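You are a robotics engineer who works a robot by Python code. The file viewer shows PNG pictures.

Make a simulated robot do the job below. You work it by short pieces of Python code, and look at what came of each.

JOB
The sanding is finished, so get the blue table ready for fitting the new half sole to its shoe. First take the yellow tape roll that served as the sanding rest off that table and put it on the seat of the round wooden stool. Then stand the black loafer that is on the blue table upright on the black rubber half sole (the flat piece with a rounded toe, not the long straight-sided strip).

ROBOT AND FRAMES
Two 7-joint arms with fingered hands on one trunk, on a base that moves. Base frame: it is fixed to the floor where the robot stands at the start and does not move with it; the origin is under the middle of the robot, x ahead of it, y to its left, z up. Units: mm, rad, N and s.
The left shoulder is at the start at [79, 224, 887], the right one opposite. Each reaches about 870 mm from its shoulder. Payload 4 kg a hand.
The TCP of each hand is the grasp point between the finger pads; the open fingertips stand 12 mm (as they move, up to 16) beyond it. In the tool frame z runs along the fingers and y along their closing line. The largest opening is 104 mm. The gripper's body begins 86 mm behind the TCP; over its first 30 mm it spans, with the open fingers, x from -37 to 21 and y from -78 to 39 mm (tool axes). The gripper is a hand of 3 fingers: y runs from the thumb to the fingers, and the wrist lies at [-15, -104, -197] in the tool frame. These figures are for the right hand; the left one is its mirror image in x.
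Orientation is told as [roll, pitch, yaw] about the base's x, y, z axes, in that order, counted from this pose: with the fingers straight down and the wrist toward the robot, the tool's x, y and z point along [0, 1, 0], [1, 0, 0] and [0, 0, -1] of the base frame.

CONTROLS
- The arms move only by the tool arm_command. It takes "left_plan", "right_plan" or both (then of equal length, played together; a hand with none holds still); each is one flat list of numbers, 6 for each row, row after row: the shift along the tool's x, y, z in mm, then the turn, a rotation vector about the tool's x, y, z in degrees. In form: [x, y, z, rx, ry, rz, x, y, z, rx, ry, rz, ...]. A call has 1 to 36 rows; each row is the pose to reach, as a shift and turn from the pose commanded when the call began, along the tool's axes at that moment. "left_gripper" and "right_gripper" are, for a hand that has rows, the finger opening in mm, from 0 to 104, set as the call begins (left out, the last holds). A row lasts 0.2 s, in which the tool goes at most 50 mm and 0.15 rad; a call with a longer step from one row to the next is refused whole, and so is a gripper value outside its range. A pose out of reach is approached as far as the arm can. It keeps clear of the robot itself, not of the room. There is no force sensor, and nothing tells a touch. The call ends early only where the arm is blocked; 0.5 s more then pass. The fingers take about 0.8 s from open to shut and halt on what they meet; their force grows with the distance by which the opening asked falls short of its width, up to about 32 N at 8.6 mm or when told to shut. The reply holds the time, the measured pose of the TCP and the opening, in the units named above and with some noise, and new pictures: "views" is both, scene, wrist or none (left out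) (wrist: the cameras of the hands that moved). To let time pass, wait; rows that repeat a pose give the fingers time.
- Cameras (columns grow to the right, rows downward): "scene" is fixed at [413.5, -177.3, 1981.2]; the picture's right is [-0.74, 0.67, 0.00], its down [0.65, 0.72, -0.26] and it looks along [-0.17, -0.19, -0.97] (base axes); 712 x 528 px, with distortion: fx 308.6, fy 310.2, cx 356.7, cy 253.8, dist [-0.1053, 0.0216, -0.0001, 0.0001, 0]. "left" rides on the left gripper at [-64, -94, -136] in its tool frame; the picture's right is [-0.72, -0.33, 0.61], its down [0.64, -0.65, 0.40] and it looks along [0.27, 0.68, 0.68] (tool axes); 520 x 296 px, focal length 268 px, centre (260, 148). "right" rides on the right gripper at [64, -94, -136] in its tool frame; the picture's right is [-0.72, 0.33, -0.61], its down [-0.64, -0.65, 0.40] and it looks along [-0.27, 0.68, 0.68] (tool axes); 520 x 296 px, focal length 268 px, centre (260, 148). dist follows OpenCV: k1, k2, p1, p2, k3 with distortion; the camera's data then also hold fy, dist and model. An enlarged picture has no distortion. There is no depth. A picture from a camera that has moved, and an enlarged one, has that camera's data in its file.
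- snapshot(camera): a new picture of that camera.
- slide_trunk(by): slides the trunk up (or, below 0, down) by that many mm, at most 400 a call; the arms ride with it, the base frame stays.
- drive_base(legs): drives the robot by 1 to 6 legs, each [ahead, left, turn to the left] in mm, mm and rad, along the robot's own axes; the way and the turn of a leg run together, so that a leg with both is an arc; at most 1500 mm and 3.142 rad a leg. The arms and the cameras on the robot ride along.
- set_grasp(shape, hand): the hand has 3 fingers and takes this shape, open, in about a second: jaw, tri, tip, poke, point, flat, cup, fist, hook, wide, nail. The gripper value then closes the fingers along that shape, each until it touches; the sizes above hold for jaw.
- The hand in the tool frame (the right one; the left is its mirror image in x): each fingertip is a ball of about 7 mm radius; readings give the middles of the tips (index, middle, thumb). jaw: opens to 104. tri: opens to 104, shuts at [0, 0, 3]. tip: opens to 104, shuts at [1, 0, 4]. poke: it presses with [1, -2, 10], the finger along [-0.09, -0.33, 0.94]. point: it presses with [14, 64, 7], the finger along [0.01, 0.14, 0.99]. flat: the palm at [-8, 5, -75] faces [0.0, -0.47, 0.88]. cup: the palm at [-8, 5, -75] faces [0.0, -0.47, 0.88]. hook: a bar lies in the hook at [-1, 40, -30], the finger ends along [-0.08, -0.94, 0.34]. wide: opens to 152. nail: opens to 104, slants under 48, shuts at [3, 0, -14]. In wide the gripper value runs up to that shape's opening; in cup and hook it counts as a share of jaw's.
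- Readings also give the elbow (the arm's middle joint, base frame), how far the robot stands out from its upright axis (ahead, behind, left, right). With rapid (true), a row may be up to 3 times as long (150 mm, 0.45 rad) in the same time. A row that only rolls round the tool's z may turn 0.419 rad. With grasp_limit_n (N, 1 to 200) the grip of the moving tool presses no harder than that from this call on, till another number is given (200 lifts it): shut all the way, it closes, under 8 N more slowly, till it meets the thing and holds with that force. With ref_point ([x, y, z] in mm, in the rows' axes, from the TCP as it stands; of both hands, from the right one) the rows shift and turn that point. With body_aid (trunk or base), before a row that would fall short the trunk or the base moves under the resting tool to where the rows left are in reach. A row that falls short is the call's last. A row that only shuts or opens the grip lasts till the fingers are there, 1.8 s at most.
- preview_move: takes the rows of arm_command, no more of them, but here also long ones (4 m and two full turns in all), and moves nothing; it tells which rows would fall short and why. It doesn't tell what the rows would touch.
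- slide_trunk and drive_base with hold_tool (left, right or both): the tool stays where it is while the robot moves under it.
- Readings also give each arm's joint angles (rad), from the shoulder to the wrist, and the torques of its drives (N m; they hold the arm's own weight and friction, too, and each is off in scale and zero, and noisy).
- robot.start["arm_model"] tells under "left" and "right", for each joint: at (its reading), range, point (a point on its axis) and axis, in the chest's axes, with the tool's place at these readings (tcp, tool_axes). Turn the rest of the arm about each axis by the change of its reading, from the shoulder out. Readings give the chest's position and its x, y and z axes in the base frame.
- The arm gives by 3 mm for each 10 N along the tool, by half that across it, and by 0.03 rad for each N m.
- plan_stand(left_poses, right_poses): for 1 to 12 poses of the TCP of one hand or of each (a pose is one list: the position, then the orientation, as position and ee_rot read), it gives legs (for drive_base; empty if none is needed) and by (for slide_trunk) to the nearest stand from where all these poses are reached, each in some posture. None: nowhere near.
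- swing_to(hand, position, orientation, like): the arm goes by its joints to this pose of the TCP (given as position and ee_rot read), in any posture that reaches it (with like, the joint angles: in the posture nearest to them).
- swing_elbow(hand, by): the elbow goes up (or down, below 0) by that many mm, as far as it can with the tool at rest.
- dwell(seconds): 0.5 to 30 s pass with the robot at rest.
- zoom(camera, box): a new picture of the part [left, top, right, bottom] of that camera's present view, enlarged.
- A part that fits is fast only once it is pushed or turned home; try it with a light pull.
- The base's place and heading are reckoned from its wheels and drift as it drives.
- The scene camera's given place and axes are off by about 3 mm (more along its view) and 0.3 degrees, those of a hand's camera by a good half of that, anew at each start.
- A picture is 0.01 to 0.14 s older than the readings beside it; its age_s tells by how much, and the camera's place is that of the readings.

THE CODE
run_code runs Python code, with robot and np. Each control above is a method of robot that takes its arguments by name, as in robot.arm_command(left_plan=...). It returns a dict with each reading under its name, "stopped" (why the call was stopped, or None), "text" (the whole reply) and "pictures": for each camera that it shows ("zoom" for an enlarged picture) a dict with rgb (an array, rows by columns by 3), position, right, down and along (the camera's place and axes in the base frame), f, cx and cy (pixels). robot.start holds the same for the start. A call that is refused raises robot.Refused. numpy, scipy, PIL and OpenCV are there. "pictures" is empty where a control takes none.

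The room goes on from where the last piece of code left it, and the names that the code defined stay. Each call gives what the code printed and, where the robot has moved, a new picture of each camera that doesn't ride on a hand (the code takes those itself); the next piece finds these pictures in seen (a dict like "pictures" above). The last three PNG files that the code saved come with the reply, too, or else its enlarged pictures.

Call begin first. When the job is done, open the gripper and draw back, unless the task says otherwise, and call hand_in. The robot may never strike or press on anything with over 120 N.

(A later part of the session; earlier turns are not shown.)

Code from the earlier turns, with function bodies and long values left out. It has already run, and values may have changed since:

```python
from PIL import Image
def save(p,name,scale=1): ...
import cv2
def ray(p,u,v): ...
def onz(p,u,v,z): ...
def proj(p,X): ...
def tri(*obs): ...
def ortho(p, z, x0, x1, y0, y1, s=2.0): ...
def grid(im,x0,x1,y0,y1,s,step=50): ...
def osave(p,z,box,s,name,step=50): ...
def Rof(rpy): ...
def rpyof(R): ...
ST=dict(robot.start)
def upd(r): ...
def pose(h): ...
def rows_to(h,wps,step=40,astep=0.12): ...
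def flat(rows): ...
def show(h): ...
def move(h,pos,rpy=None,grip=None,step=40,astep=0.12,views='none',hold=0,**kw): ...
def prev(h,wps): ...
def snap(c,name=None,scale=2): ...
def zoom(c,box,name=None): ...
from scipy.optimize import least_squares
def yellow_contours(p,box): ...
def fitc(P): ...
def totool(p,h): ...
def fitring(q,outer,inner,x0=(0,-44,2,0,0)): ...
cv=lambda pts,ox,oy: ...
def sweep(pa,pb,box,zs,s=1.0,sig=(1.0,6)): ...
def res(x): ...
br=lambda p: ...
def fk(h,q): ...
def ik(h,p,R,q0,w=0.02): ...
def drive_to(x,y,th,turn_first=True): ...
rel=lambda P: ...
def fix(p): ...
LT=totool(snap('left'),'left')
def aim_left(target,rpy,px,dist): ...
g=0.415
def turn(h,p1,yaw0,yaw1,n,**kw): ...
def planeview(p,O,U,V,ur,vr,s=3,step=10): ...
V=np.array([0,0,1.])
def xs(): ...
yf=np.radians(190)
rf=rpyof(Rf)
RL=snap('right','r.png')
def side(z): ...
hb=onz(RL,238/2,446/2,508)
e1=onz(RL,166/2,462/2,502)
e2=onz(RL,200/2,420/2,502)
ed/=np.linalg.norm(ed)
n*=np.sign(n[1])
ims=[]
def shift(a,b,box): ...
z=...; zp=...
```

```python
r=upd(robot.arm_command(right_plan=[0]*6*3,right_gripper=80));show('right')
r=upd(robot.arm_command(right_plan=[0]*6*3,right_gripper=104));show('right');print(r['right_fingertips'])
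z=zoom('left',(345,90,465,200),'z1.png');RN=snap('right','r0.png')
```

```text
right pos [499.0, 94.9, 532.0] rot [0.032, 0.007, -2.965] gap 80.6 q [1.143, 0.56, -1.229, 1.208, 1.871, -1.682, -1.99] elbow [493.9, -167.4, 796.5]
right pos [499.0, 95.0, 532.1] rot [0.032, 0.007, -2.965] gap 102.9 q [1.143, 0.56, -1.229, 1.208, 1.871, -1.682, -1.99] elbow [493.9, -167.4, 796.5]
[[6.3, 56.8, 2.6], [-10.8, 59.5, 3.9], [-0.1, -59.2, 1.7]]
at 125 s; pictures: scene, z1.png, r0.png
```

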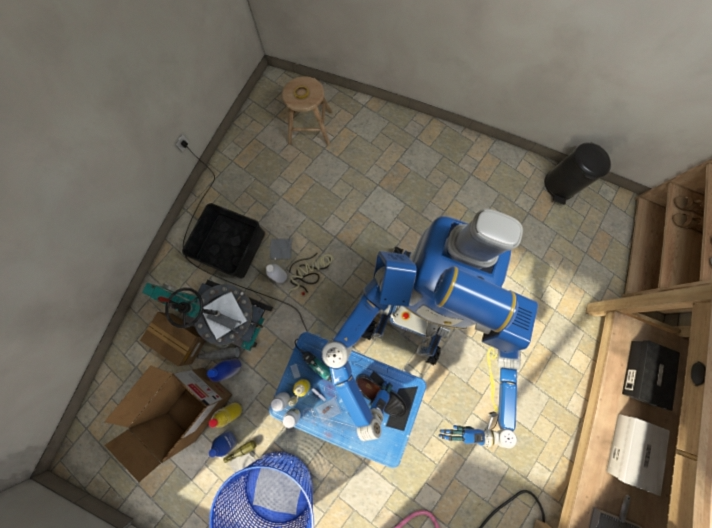

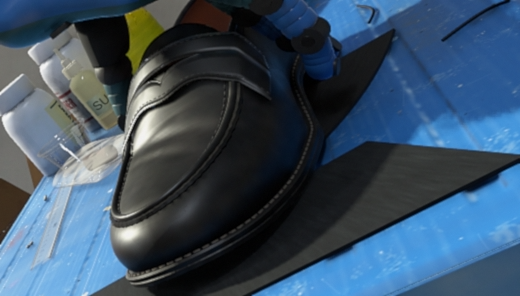

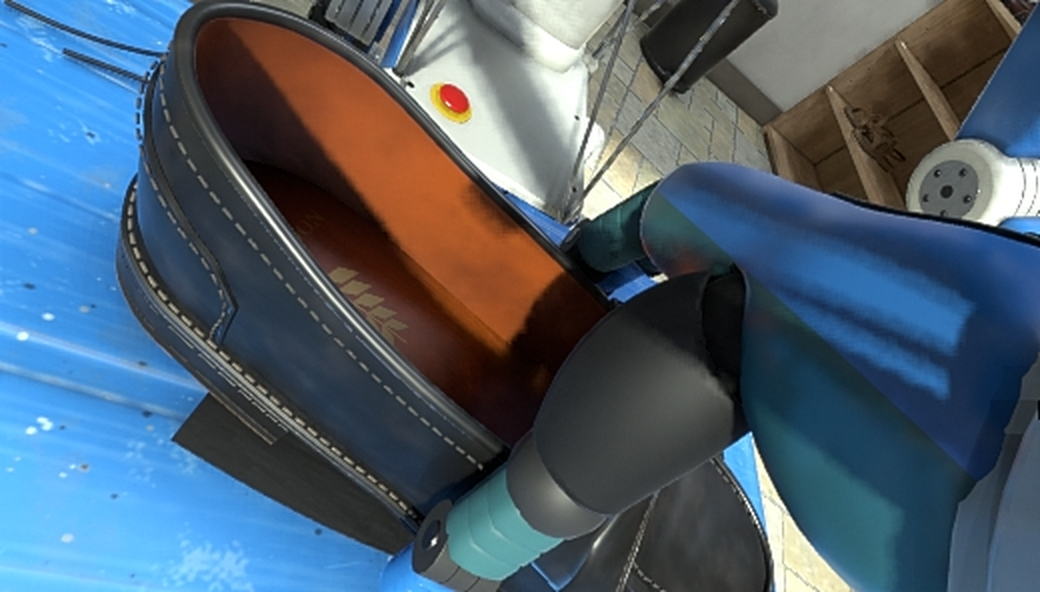

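```python
p,_=pose('right')
r=move('right',p+[0,0,70],rf,step=9)
za=zoom('left',(345,90,465,200),'z1.png')
r=move('right',p+[0,0,150],(0,0,yf),step=25)
RO=snap('right','r0.png')
r=turn('right',(480,20,720),yf,g+1.5,12)
r=turn('right',(440,-90,740),g+1.5,0.6,12)
ZE=fix(zoom('scene',(335,355,425,445)))
osave(ZE,503,(380,680,-80,300),2.6,'o1.png',20);
```

```text
right pos [498.6, 94.3, 602.3] rot [0.029, -0.004, -2.966] gap 102.9 q [1.206, 0.621, -1.152, 1.302, 1.943, -1.773, -1.894] elbow [502.2, -172.1, 824.6]
right pos [498.9, 96.2, 682.9] rot [-0.001, 0.006, -2.966] gap 102.9 q [1.295, 0.688, -1.079, 1.379, 2.042, -1.838, -1.808] elbow [512.3, -183.1, 859.1]
right pos [478.8, 20.4, 719.1] rot [0.004, 0.004, 1.914] gap 102.9 q [1.093, 1.36, -0.965, 2.119, 1.929, -1.012, -0.508] elbow [466.6, -390.5, 912.1]
right pos [456.7, -45.6, 733.1] rot [0.004, -0.003, 1.134] gap 102.9 q [0.415, 1.339, -0.164, 2.512, 1.351, -1.288, 0.492] elbow [414.1, -452.4, 835.0]
at 134 s; pictures: scene, z1.png, r0.png, o1.png
```

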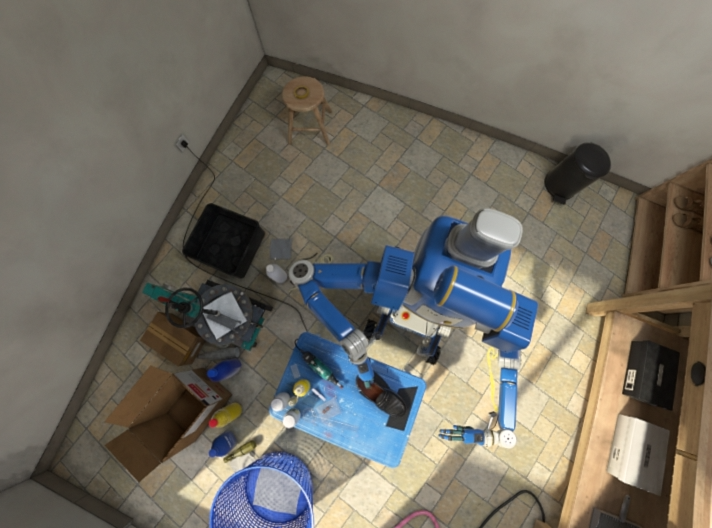

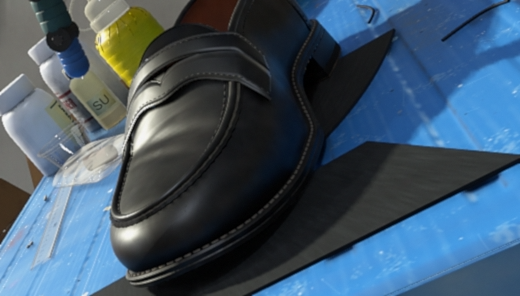

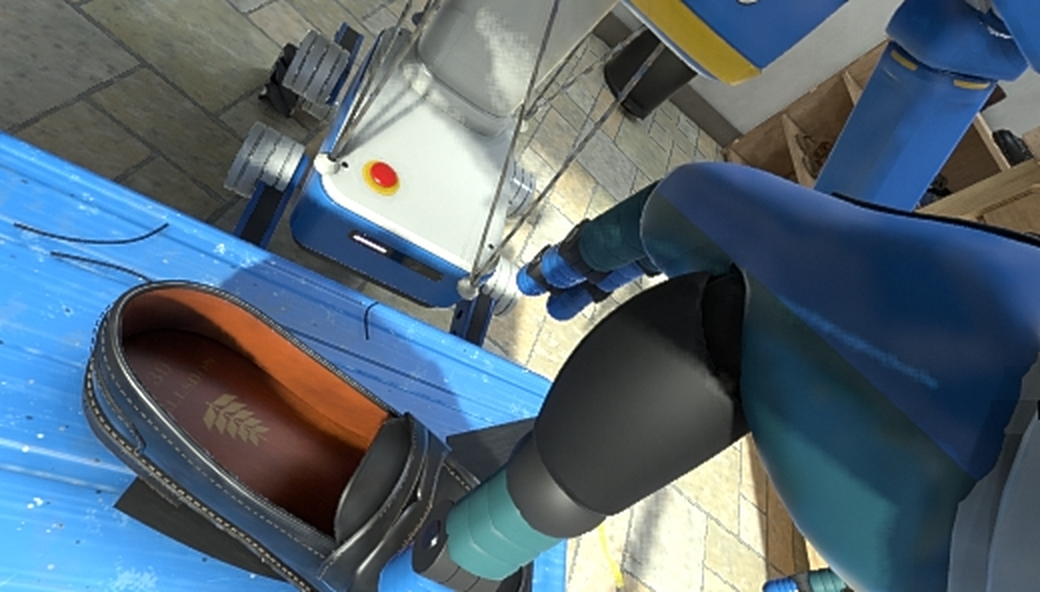

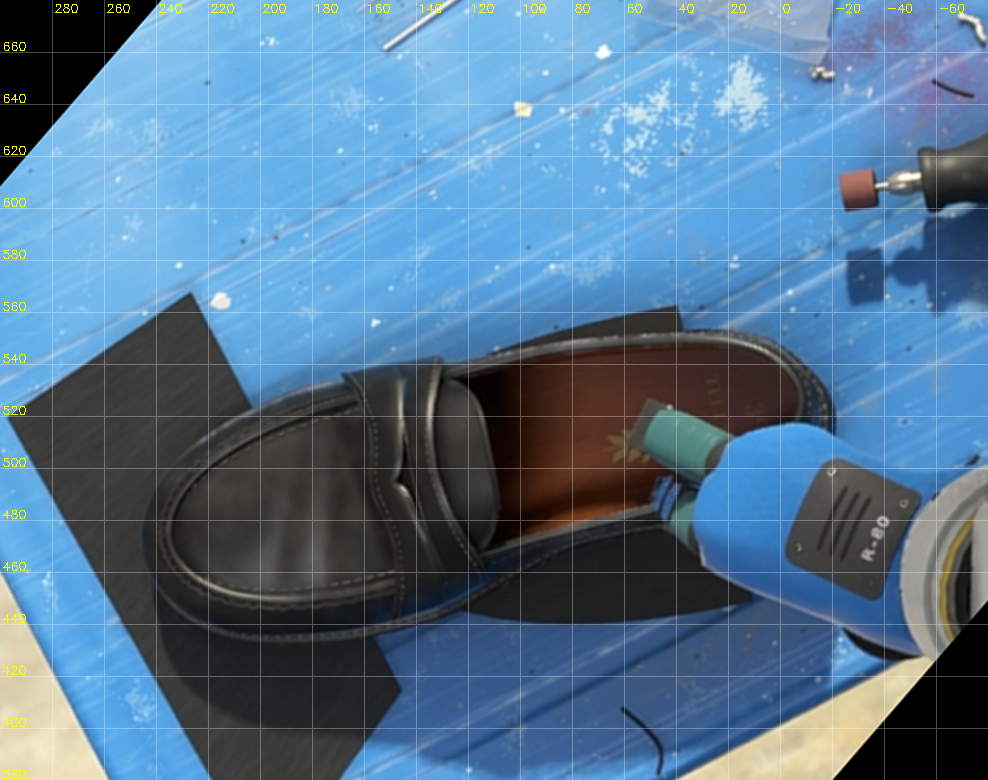

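```python
r=move('right',(540,-130,740),(0,0,0.7),step=30)
ZE=fix(zoom('scene',(345,360,425,430)))
osave(ZE,503,(380,640,-80,300),2.6,'o1.png',20)
tg=(470,140,505)
for yaw in (0.0,-0.15,-0.3):
  for dist in (380,430):
    f=lambda pt:(aim_left(tg,(0,pt[0],yaw),(400,130),dist)+Rof((0,pt[0],yaw))@LT['position'])[2]-520
    pt=least_squares(f,[-1.0]).x[0];rp4=(0,pt,yaw);pl4=aim_left(tg,rp4,(400,130),dist)
    print(yaw,dist,round(pt,3),pl4,'cam',pl4+Rof(rp4)@LT['position'],'wrist',pl4+Rof(rp4)@[15,-104,-197],prev('left',[(pl4,rp4)]))
```

```text
right pos [539.4, -128.7, 738.2] rot [-0.002, -0.005, 0.698] gap 102.9 q [0.042, 1.45, 0.208, 2.386, 1.292, -1.293, 0.625] elbow [357.5, -501.2, 853.3]
0.0 380 -1.01 [258.12 253.49 526.68] cam [ 93.53 189.45 520.  ] wrist [ 35.99 268.49 543.46] every row is in reach
left fingertips at the last pose, as now bent (base frame): [[292.0, 250.0, 573.0], [294.0, 267.0, 574.0], [230.0, 257.0, 475.0]]
0.0 430 -1.014 [208.48 260.   527.44] cam [ 43.92 195.96 520.  ] wrist [-13.73 275.   543.19] every row is in reach
left fingertips at the last pose, as now bent (base frame): [[242.0, 257.0, 574.0], [244.0, 274.0, 575.0], [180.0, 263.0, 475.0]]
-0.15 380 -1.01 [277.46 283.88 526.68] cam [105.15 245.15 520.  ] wrist [ 60.06 331.91 543.46] every row is in reach
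left fingertips at the last pose, as now bent (base frame): [[310.0, 276.0, 574.0], [314.0, 292.0, 574.0], [249.0, 291.0, 475.0]]
-0.15 430 -1.014 [229.35 297.73 527.44] cam [ 57.07 259.   520.  ] wrist [ 11.88 345.77 543.19] every row is in reach
left fingertips at the last pose, as now bent (base frame): [[262.0, 290.0, 574.0], [266.0, 306.0, 575.0], [202.0, 305.0, 475.0]]
-0.3 380 -1.01 [301.13 311.04 526.68] cam [124.96 298.5  520.  ] wrist [ 93.35 391.01 543.46] every row is in reach
left fingertips at the last pose, as now bent (base frame): [[332.0, 298.0, 574.0], [338.0, 314.0, 574.0], [274.0, 323.0, 475.0]]
-0.3 430 -1.014 [255.62 331.93 527.44] cam [ 79.49 319.37 520.  ] wrist [ 47.77 411.92 543.19] every row is in reach
left fingertips at the last pose, as now bent (base frame): [[286.0, 319.0, 574.0], [293.0, 335.0, 575.0], [229.0, 344.0, 475.0]]
at 136 s; pictures: scene, o1.png
```

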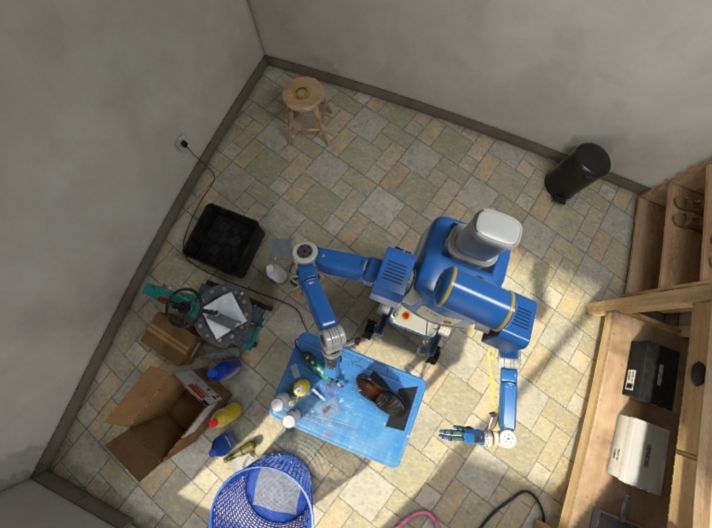

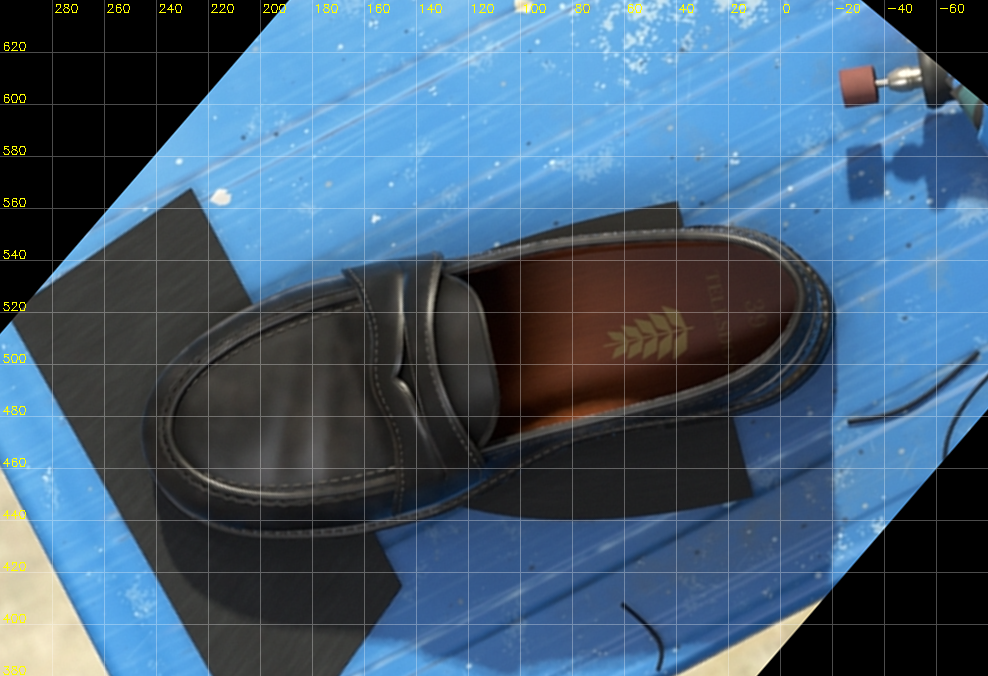

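```python
rp4=(0,-1.014,-0.15);pl4=aim_left(tg,rp4,(400,130),430)
r=move('left',(250,340,610),(0,-0.95,-0.3),step=25)
r=move('left',pl4,rp4,step=20)
LQ=snap('left','l.png')
def lowview(name):
    p=snap('left');ims=[]
    for c in ((478,20,506),(455,160,506)):
        u,v=proj(p,c);u=min(u,468)
        z=zoom('left',(u-50,v-42,u+50,v+42))
        d=np.array(c)-z['position'];d[2]=0;d/=np.linalg.norm(d);Uu=np.array([d[1],-d[0],0])
        ims.append(planeview(z,(c[0],c[1],0),Uu,V,(-80,80),(490,530),7))
    Image.fromarray(np.vstack(ims)).save(name)
lowview('c.png')
```

```text
left pos [250.7, 340.6, 608.1] rot [0.009, -0.952, -0.31] gap 104.0 q [-0.412, 0.25, 0.394, 2.1, 1.888, -1.112, -1.335] elbow [-166.2, 186.5, 592.1]
left pos [229.0, 298.6, 528.8] rot [-0.014, -1.013, -0.139] gap 104.0 q [-0.632, 0.216, 0.169, 1.997, 2.131, -0.911, -1.819] elbow [-217.0, 131.3, 618.6]
at 140 s; pictures: scene, l.png, c.png
```

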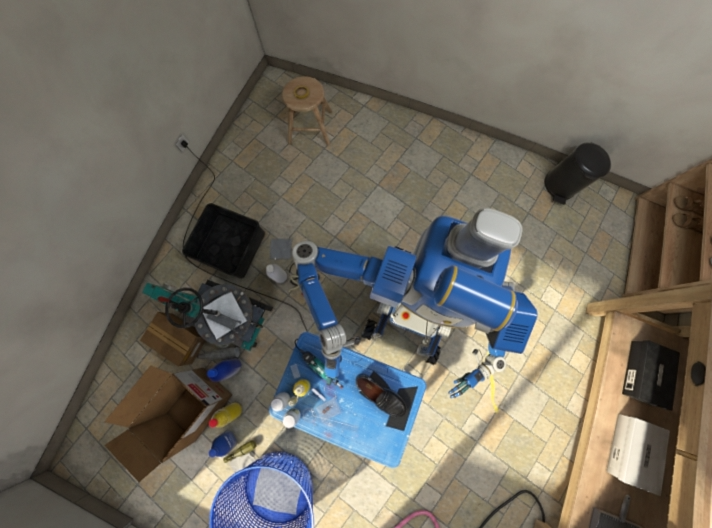

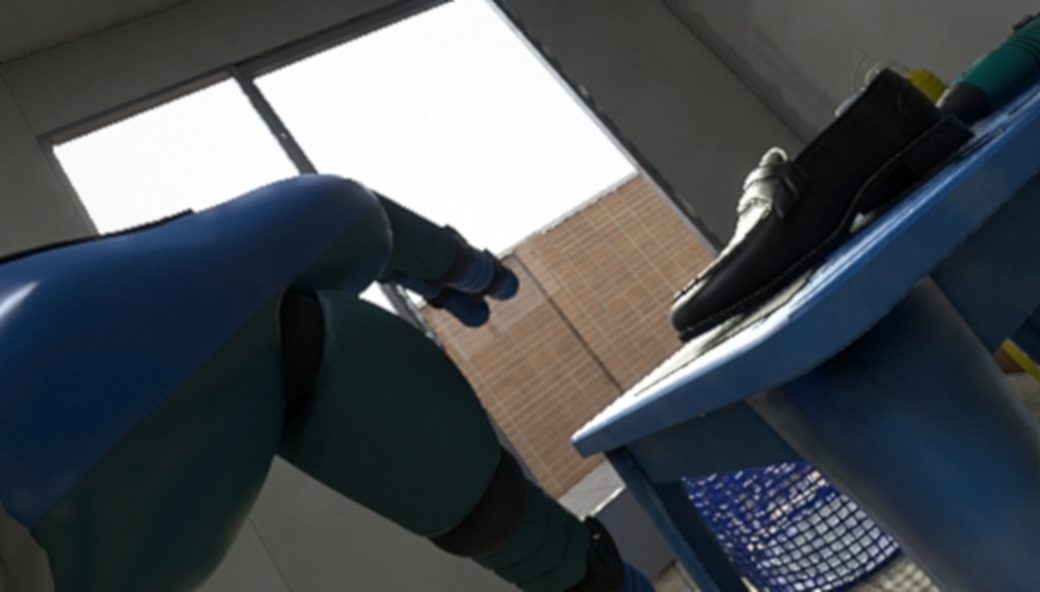

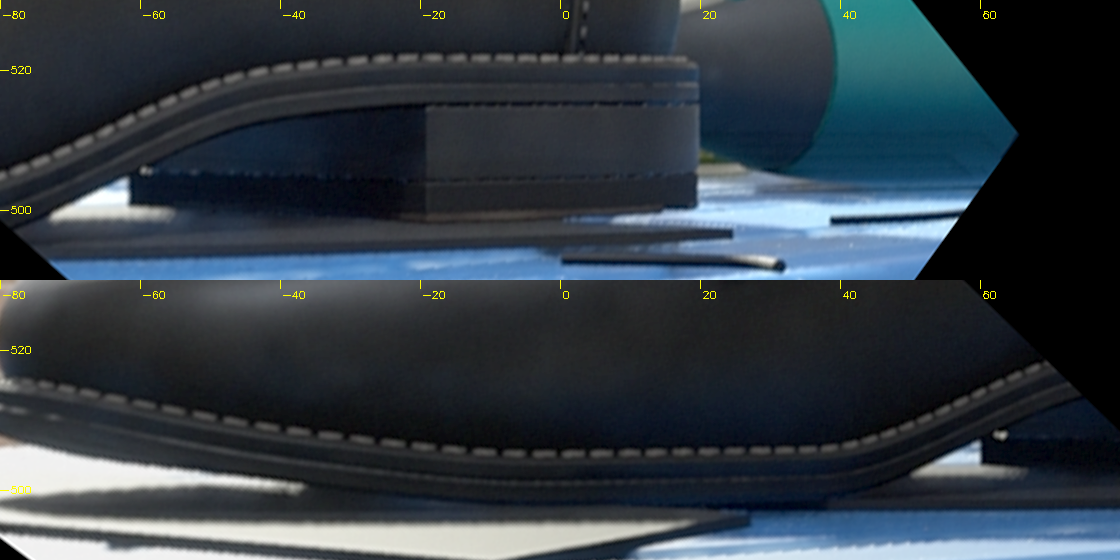

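```python
hb=onz(RN,274/2,445/2,501.5);e1=onz(RN,172/2,441/2,501.5);e2=onz(RN,210/2,392/2,501.5)
ed=(e2-e1)[:2];ed/=np.linalg.norm(ed);n=np.array([ed[1],-ed[0]]);n*=np.sign(n[1])
print(hb,e1,e2,'overlap',(hb-e1)[:2]@n)
r=move('right',(500,-70,700),(0,0,0.45),step=25);RP=snap('right','r0.png')
y2=np.radians(9)
r=move('right',(498,20,660),(0,0,y2),step=25);RQ=snap('right','r.png')
osave(ZE,562,(380,640,-80,300),2.6,'o1.png',20);
```

```text
[543.62  56.05 501.5 ] [560.46  36.89 501.5 ] [545.29  32.75 501.5 ] overlap 22.915837305351015
right pos [498.5, -72.0, 700.8] rot [-0.005, 0.003, 0.453] gap 102.9 q [-0.696, 2.29, 0.648, 2.468, 1.054, -0.857, 1.606] elbow [380.0, -402.7, 1071.3]
right pos [500.4, -4.8, 671.9] rot [0.008, 0.005, 0.237] gap 102.9 q [-1.155, 2.56, 1.1, 2.316, 1.014, -1.122, 1.95] elbow [441.8, -316.2, 1035.8]
at 144 s; pictures: scene, r0.png, r.png, o1.png
```

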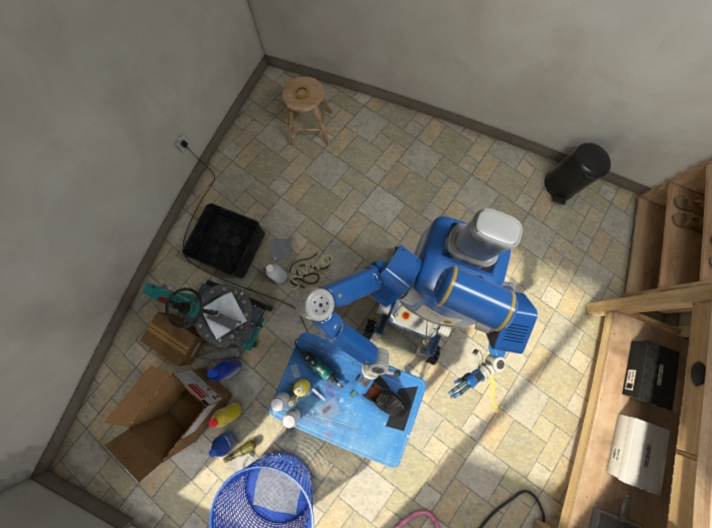

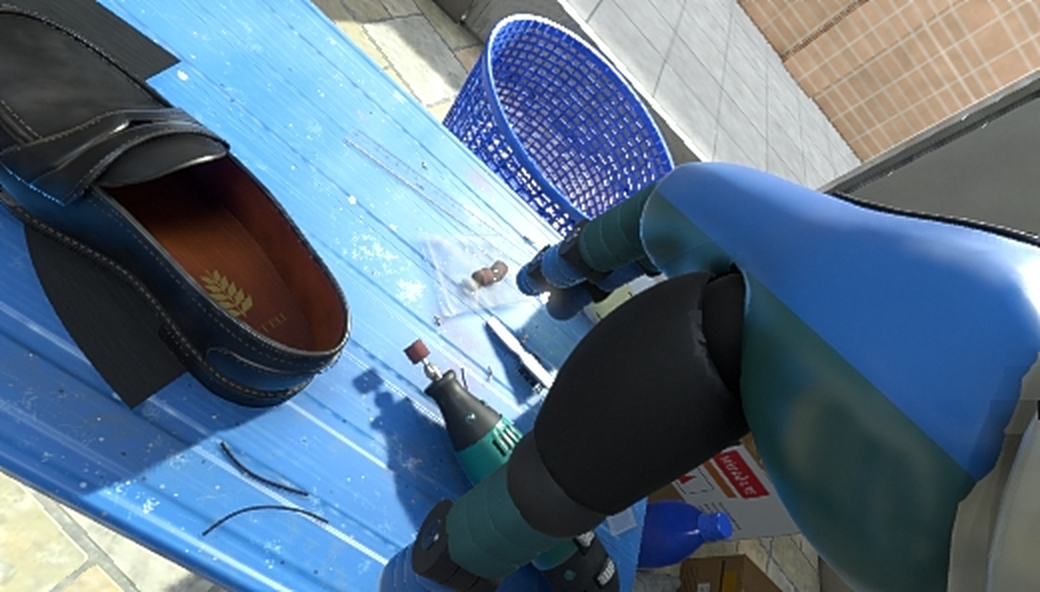

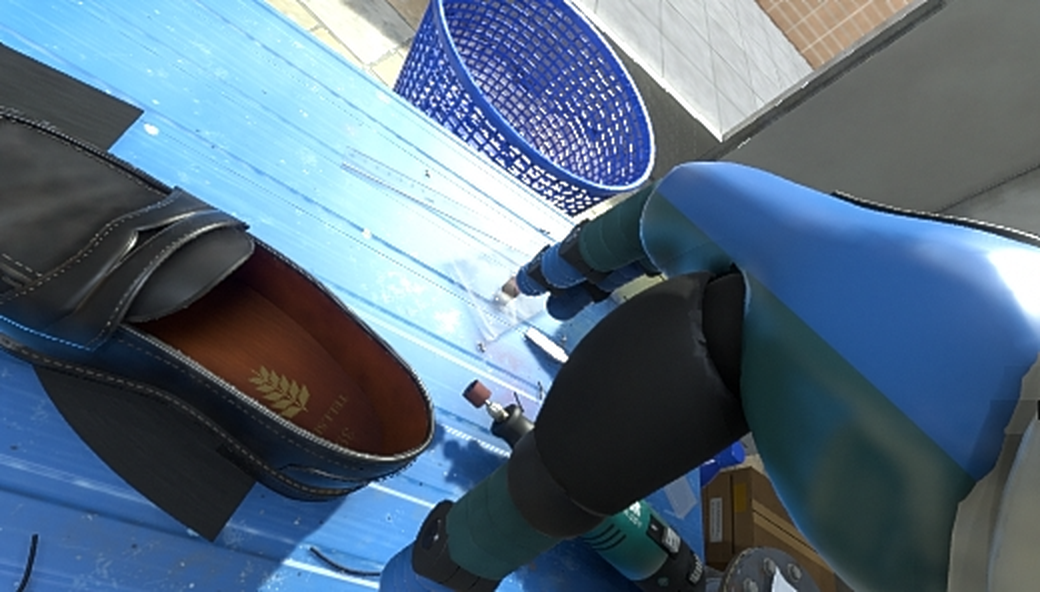

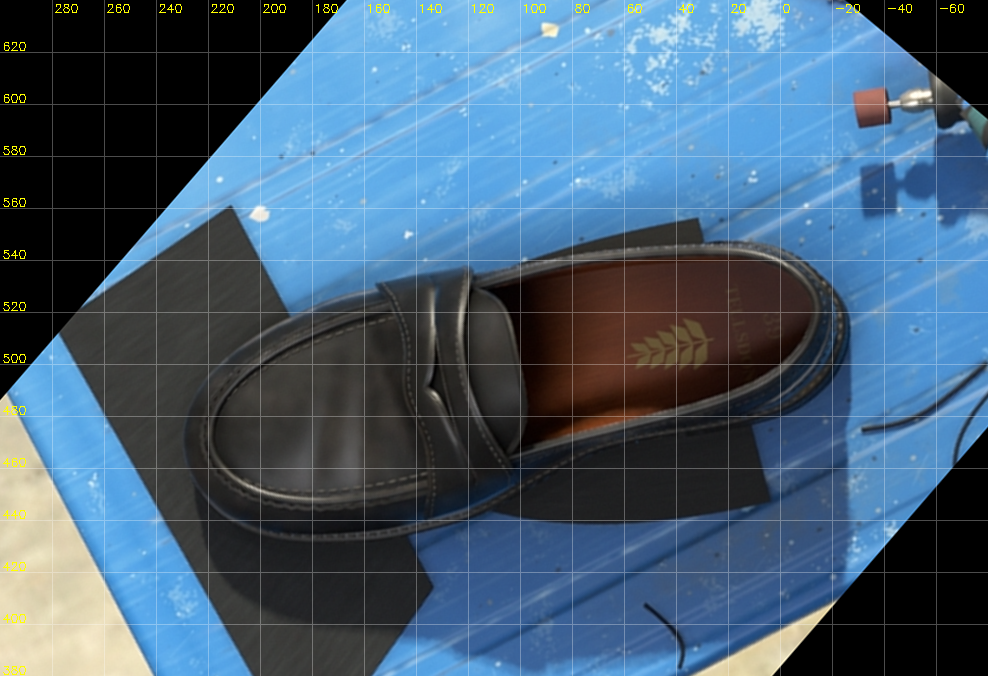

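```python
r=move('right',(510,-80,710),(0,0,0.45),step=25)
r=move('right',(600,-130,760),(0,0,0.6),step=25)
r=upd(robot.swing_elbow(hand='right',by=-250));show('right')
```

```text
right pos [508.7, -77.1, 711.2] rot [-0.001, 0.0, 0.451] gap 102.9 q [-0.857, 2.178, 0.838, 2.44, 1.093, -0.93, 1.471] elbow [380.2, -429.4, 1038.4]
right pos [599.6, -133.3, 759.7] rot [-0.005, 0.001, 0.594] gap 102.9 q [-0.771, 1.995, 0.803, 2.131, 1.491, -0.834, 0.705] elbow [356.4, -474.0, 1012.8]
right pos [599.6, -133.3, 759.7] rot [-0.005, 0.001, 0.594] gap 102.9 q [-0.885, 1.988, 0.927, 2.124, 1.487, -0.852, 0.7] elbow [352.9, -475.5, 1007.8]
at 149 s; pictures: scene
```

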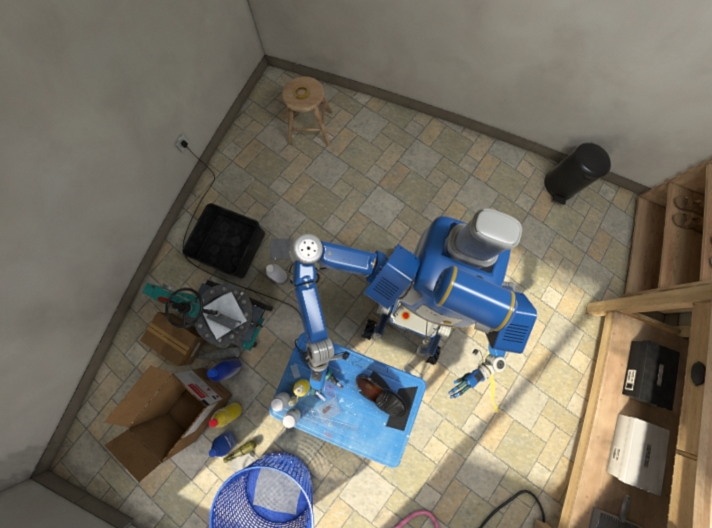

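```python
r=move('right',(580,-150,850),(0,0,0.7),step=30)
r=upd(robot.swing_to(hand='right',position=[580,-100,830],orientation=[0,0,0.8],like=[0.85,1.1,-0.35,2.1,1.15,-1.6,0.7]));show('right')
```

```text
right pos [581.1, -149.6, 850.1] rot [0.008, -0.006, 0.704] gap 102.9 q [-0.71, 1.871, 1.047, 2.07, 1.759, -1.098, 0.408] elbow [332.5, -492.9, 994.8]
right pos [580.4, -100.3, 829.3] rot [0.001, 0.004, 0.8] gap 102.9 q [0.583, 1.375, -0.01, 2.138, 1.459, -1.525, 0.466] elbow [428.6, -442.7, 863.4]
at 153 s; pictures: scene
```

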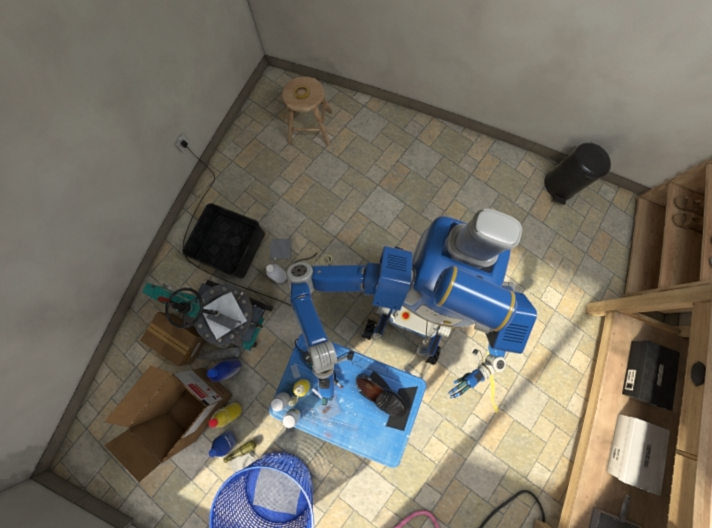

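```python
print('left tongue corner',tri((RP,95/2,186/2),(RQ,123/2,321/2),(RO,389/2,418/2)))
print('logo tip',tri((RP,201/2,274/2),(RQ,249/2,371/2),(RO,268/2,439/2)))
print('right corner',onz(RO,335/2,545/2,562))
print(prev('right',[((560,60,700),(0,0,0.6)),((510,104,630),(0,0,0.3)),((498,104,610),(0,0,y2)),((498,104,538),(0,0,y2))]))
q=np.array(ST['right_joint angles']);CA=np.array(ST['chest axes']).T;CP=np.array(ST['chest position'])
for P_,yy in (((560,60,700),0.6),((510,104,630),0.3),((498,104,610),y2),((498,104,538),y2)):
    q,e=ik('right',CA.T@(np.array(P_)-CP),CA.T@Rof((0,0,yy)),q);print(q,e)
```

```text
left tongue corner (array([465.49,  99.67, 564.76]), [3.5, 3.8, 7.0])
logo tip (array([503.02,  62.28, 525.78]), [1.5, 2.0, 1.9])
right corner [527.41 113.5  562.  ]
every row is in reach
right fingertips at the last pose, as now bent (base frame): [[554.0, 120.0, 536.0], [559.0, 103.0, 535.0], [440.0, 96.0, 537.0]]
[ 0.8   0.85 -0.57  2.12  0.78 -1.65  0.91] 0.0342326341654086
[ 0.79  0.61 -0.8   2.1   0.43 -1.85  1.28] 0.01797824578989163
[ 0.76  0.55 -0.84  2.08  0.34 -1.94  1.41] 0.0051569433832328315
[ 0.67  0.55 -0.95  1.99  0.23 -1.78  1.45] 0.005976548059694244
at 153 s; pictures: scene
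```

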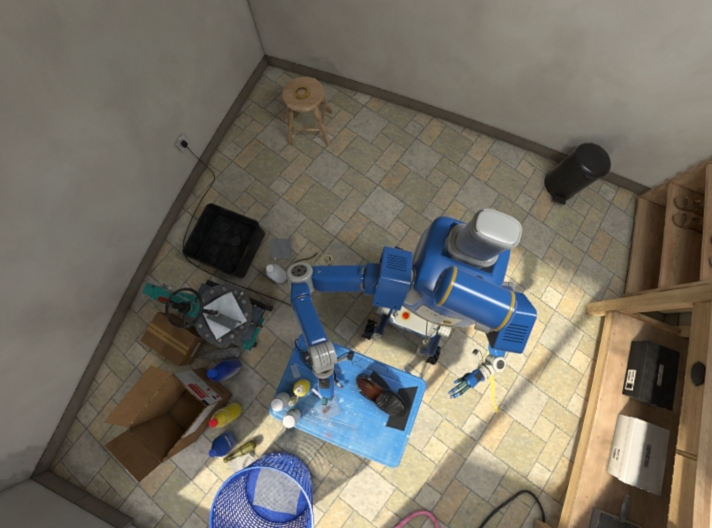

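```python
r=move('right',(560,60,700),(0,0,0.6),step=30)
r=move('right',(510,101,635),(0,0,0.3),step=20)
r=move('right',(497.5,101,605),(0,0,y2),step=12)
RR=snap('right','r0.png')
r=move('right',(497.5,101,572),(0,0,y2),step=10)
RS=snap('right','r.png');LS=snap('left','l.png')
```

```text
right pos [558.9, 59.3, 701.2] rot [-0.004, -0.005, 0.607] gap 102.9 q [0.846, 0.929, -0.632, 2.147, 0.824, -1.597, 0.963] elbow [486.6, -315.9, 788.8]
right pos [510.7, 103.5, 633.7] rot [0.004, 0.004, 0.296] gap 102.9 q [0.846, 0.675, -0.848, 2.121, 0.508, -1.833, 1.361] elbow [473.8, -244.8, 737.4]
right pos [497.6, 100.5, 606.9] rot [0.001, -0.007, 0.152] gap 102.9 q [0.808, 0.611, -0.908, 2.108, 0.4, -1.92, 1.501] elbow [465.1, -231.8, 719.4]
right pos [495.8, 101.4, 571.6] rot [-0.001, 0.008, 0.161] gap 102.9 q [0.759, 0.611, -0.948, 2.066, 0.354, -1.84, 1.497] elbow [456.8, -242.1, 703.3]
at 159 s; pictures: scene, r0.png, r.png, l.png
```

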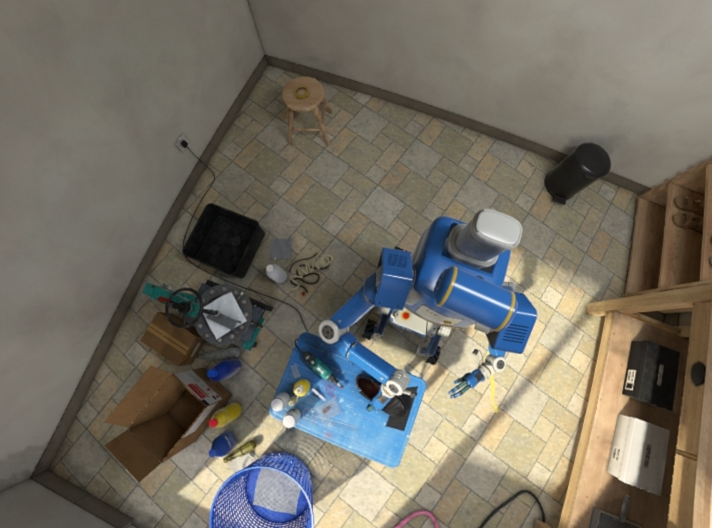

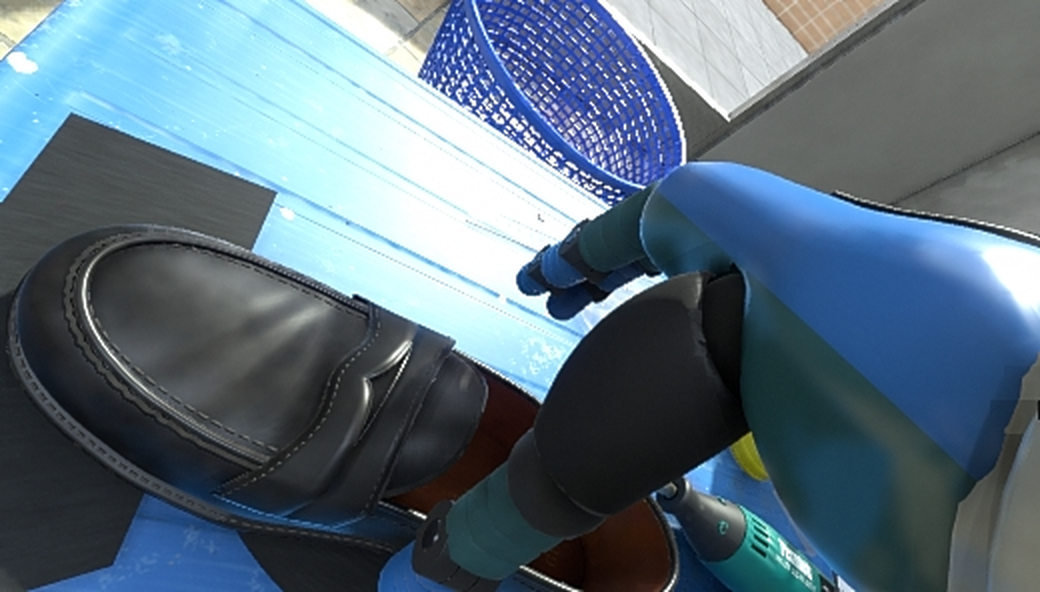

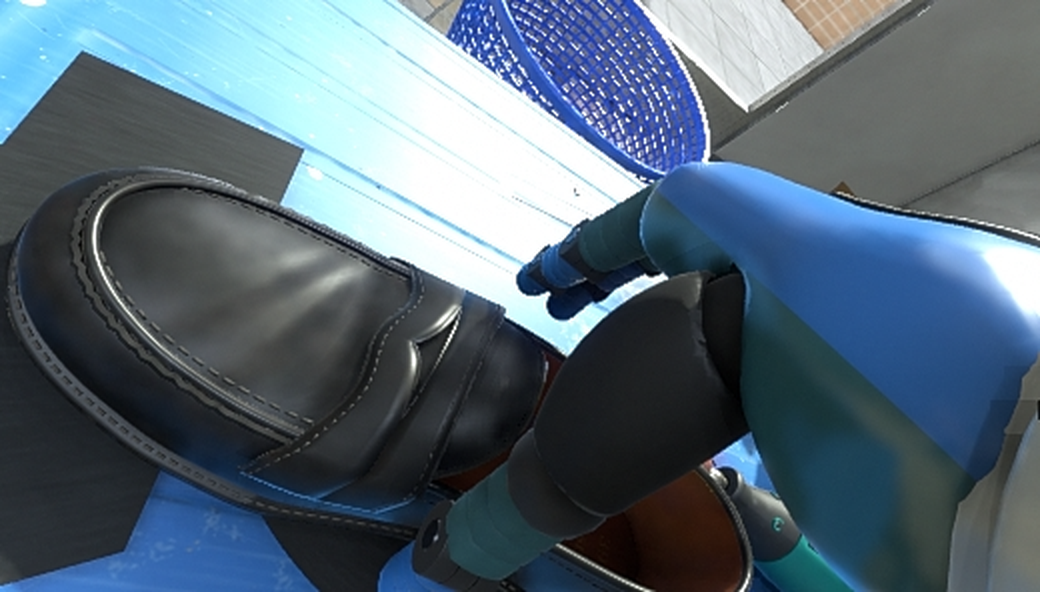

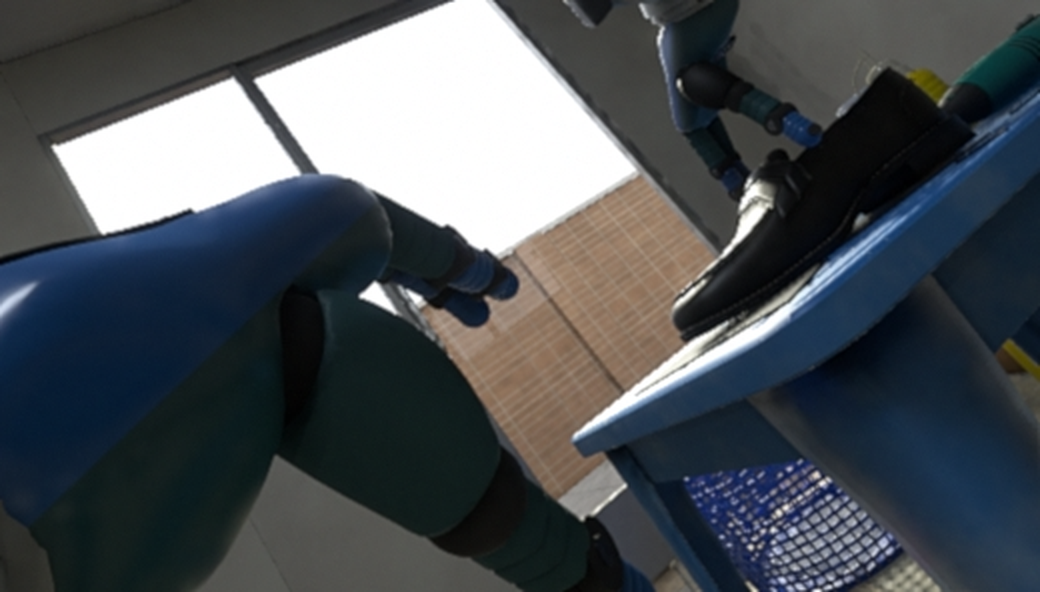

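```python
A,e=tri((RR,456/2,343/2),(RS,506/2,308/2),(RQ,249/2,225/2));print('strap right',A,e)
B,e=tri((RR,383/2,500/2),(RS,430/2,484/2),(RQ,123/2,321/2));print('tongue left',B,e)
t,R=pose('right');print(R.T@(A-t),R.T@(B-t))
r=move('right',(497.5,101,552),(0,0,y2),step=7)
r=move('right',(497.5,101,539),(0,0,y2),step=5);print(r['right_fingertips'],r['right_joint torques'])
la=zoom('left',(330,20,500,180))
r=upd(robot.arm_command(right_plan=[0]*6*3,right_gripper=86,grasp_limit_n=10));show('right');print(r['right_fingertips'])
r=upd(robot.arm_command(right_plan=[0]*6*3,right_gripper=0,grasp_limit_n=24));show('right');print(r['right_fingertips'],r['right_joint torques'])
RT0=snap('right','r.png');lb=zoom('left',(330,20,500,180))
gm=lambda z:(255*(z['rgb']/255.)**0.6).astype(np.uint8)
Image.fromarray(np.hstack([gm(la),gm(lb)])).save('c.png')
```

```text
strap right [534.01 117.37 564.93] [0.3, 0.2, 0.3]
tongue left [464.09 102.49 567.17] [0.7, 1.5, 0.9]
[ 9.65 40.33  6.34] [  6.16 -31.09   4.67]
right pos [500.0, 101.0, 551.0] rot [-0.002, -0.003, 0.149] gap 102.9 q [0.742, 0.613, -0.991, 2.035, 0.314, -1.794, 1.524] elbow [454.1, -242.0, 702.4]
right pos [498.4, 99.2, 540.9] rot [-0.003, -0.002, 0.161] gap 102.9 q [0.726, 0.611, -1.007, 2.023, 0.295, -1.77, 1.522] elbow [450.7, -245.5, 696.2]
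[[6.3, 56.8, 2.6], [-10.8, 59.5, 3.9], [-0.1, -59.2, 1.7]] [11.95, 2.07, 6.29, 3.39, -0.66, 0.12, 0.14]
right pos [496.9, 100.4, 539.1] rot [-0.003, -0.002, 0.161] gap 84.7 q [0.724, 0.609, -1.009, 2.021, 0.291, -1.768, 1.524] elbow [448.8, -246.0, 697.2]
[[4.9, 44.5, 5.1], [-11.4, 47.5, 3.7], [-0.8, -41.8, 4.9]]
right pos [496.8, 100.6, 539.5] rot [-0.002, -0.004, 0.164] gap 80.2 q [0.726, 0.611, -1.009, 2.023, 0.293, -1.766, 1.522] elbow [448.8, -246.0, 697.2]
[[6.6, 44.4, 5.2], [-10.7, 46.1, 3.5], [-0.3, -40.8, 4.5]] [12.71, 2.7, 6.84, 4.2, -0.59, 0.09, 0.18]
at 164 s; pictures: scene, r.png, c.png
```

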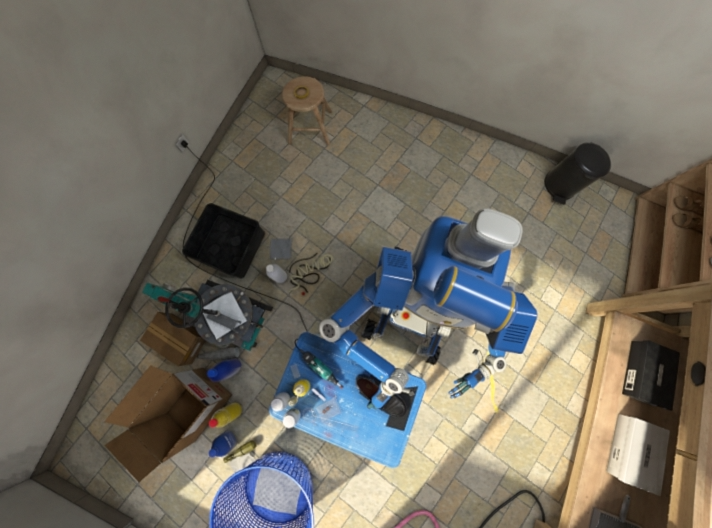

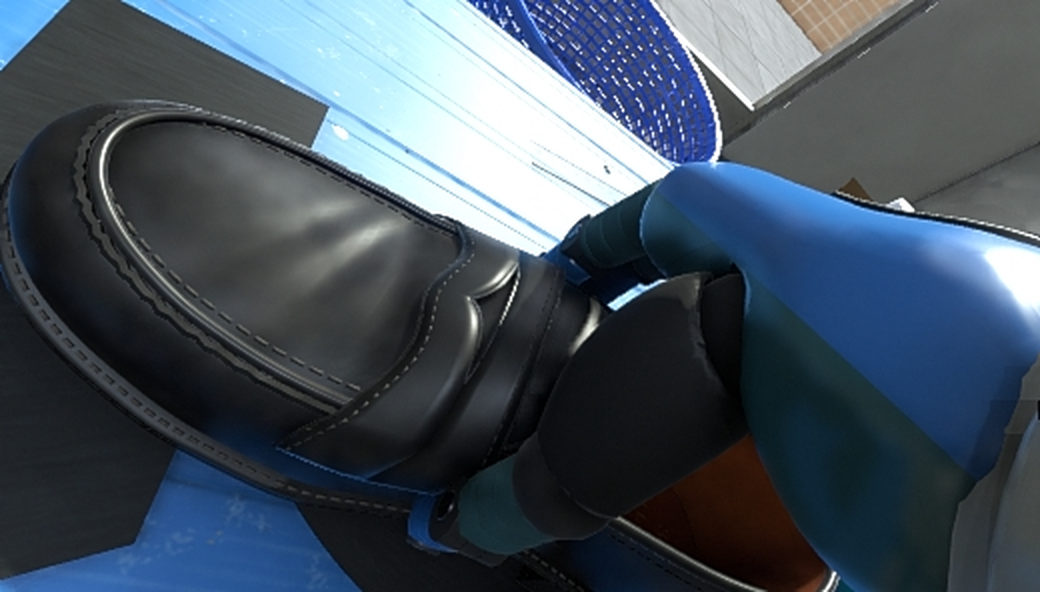

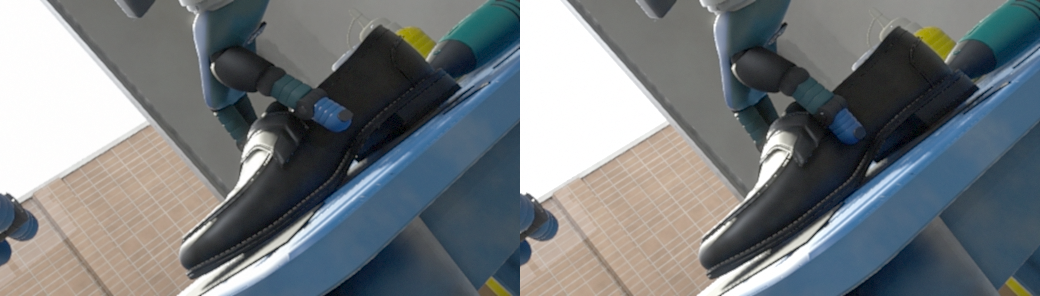

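```python
r=upd(robot.arm_command(right_plan=[0,0,-3,0,0,0, 0,0,-6,0,0,0, 0,0,-8,0,0,0]));show('right');print(r['right_fingertips'],r['right_joint torques'])
lowview('c0.png')
r=upd(robot.arm_command(right_plan=flat([[-14*k/4,2.5*k/4,0,0,0,3*k/4] for k in (1,2,3,4)])));show('right');print(r['right_fingertips'])
lowview('c.png');RU=snap('right','r.png')
```

```text
right pos [498.2, 99.7, 547.9] rot [-0.005, -0.002, 0.16] gap 80.2 q [0.733, 0.611, -0.995, 2.039, 0.304, -1.787, 1.518] elbow [451.4, -246.1, 699.0]
[[4.6, 44.5, 4.2], [-10.7, 46.1, 3.5], [-0.3, -40.8, 4.5]] [14.21, 1.98, 7.56, 4.06, -0.84, 0.02, 0.11]
right pos [501.4, 86.3, 547.3] rot [0.002, 0.008, 0.113] gap 79.8 q [0.709, 0.634, -0.97, 2.056, 0.309, -1.806, 1.539] elbow [448.4, -255.4, 696.4]
[[5.8, 44.0, 5.0], [-10.7, 46.1, 3.5], [-1.1, -42.1, 3.9]]
at 166 s; pictures: scene, c0.png, c.png, r.png
```

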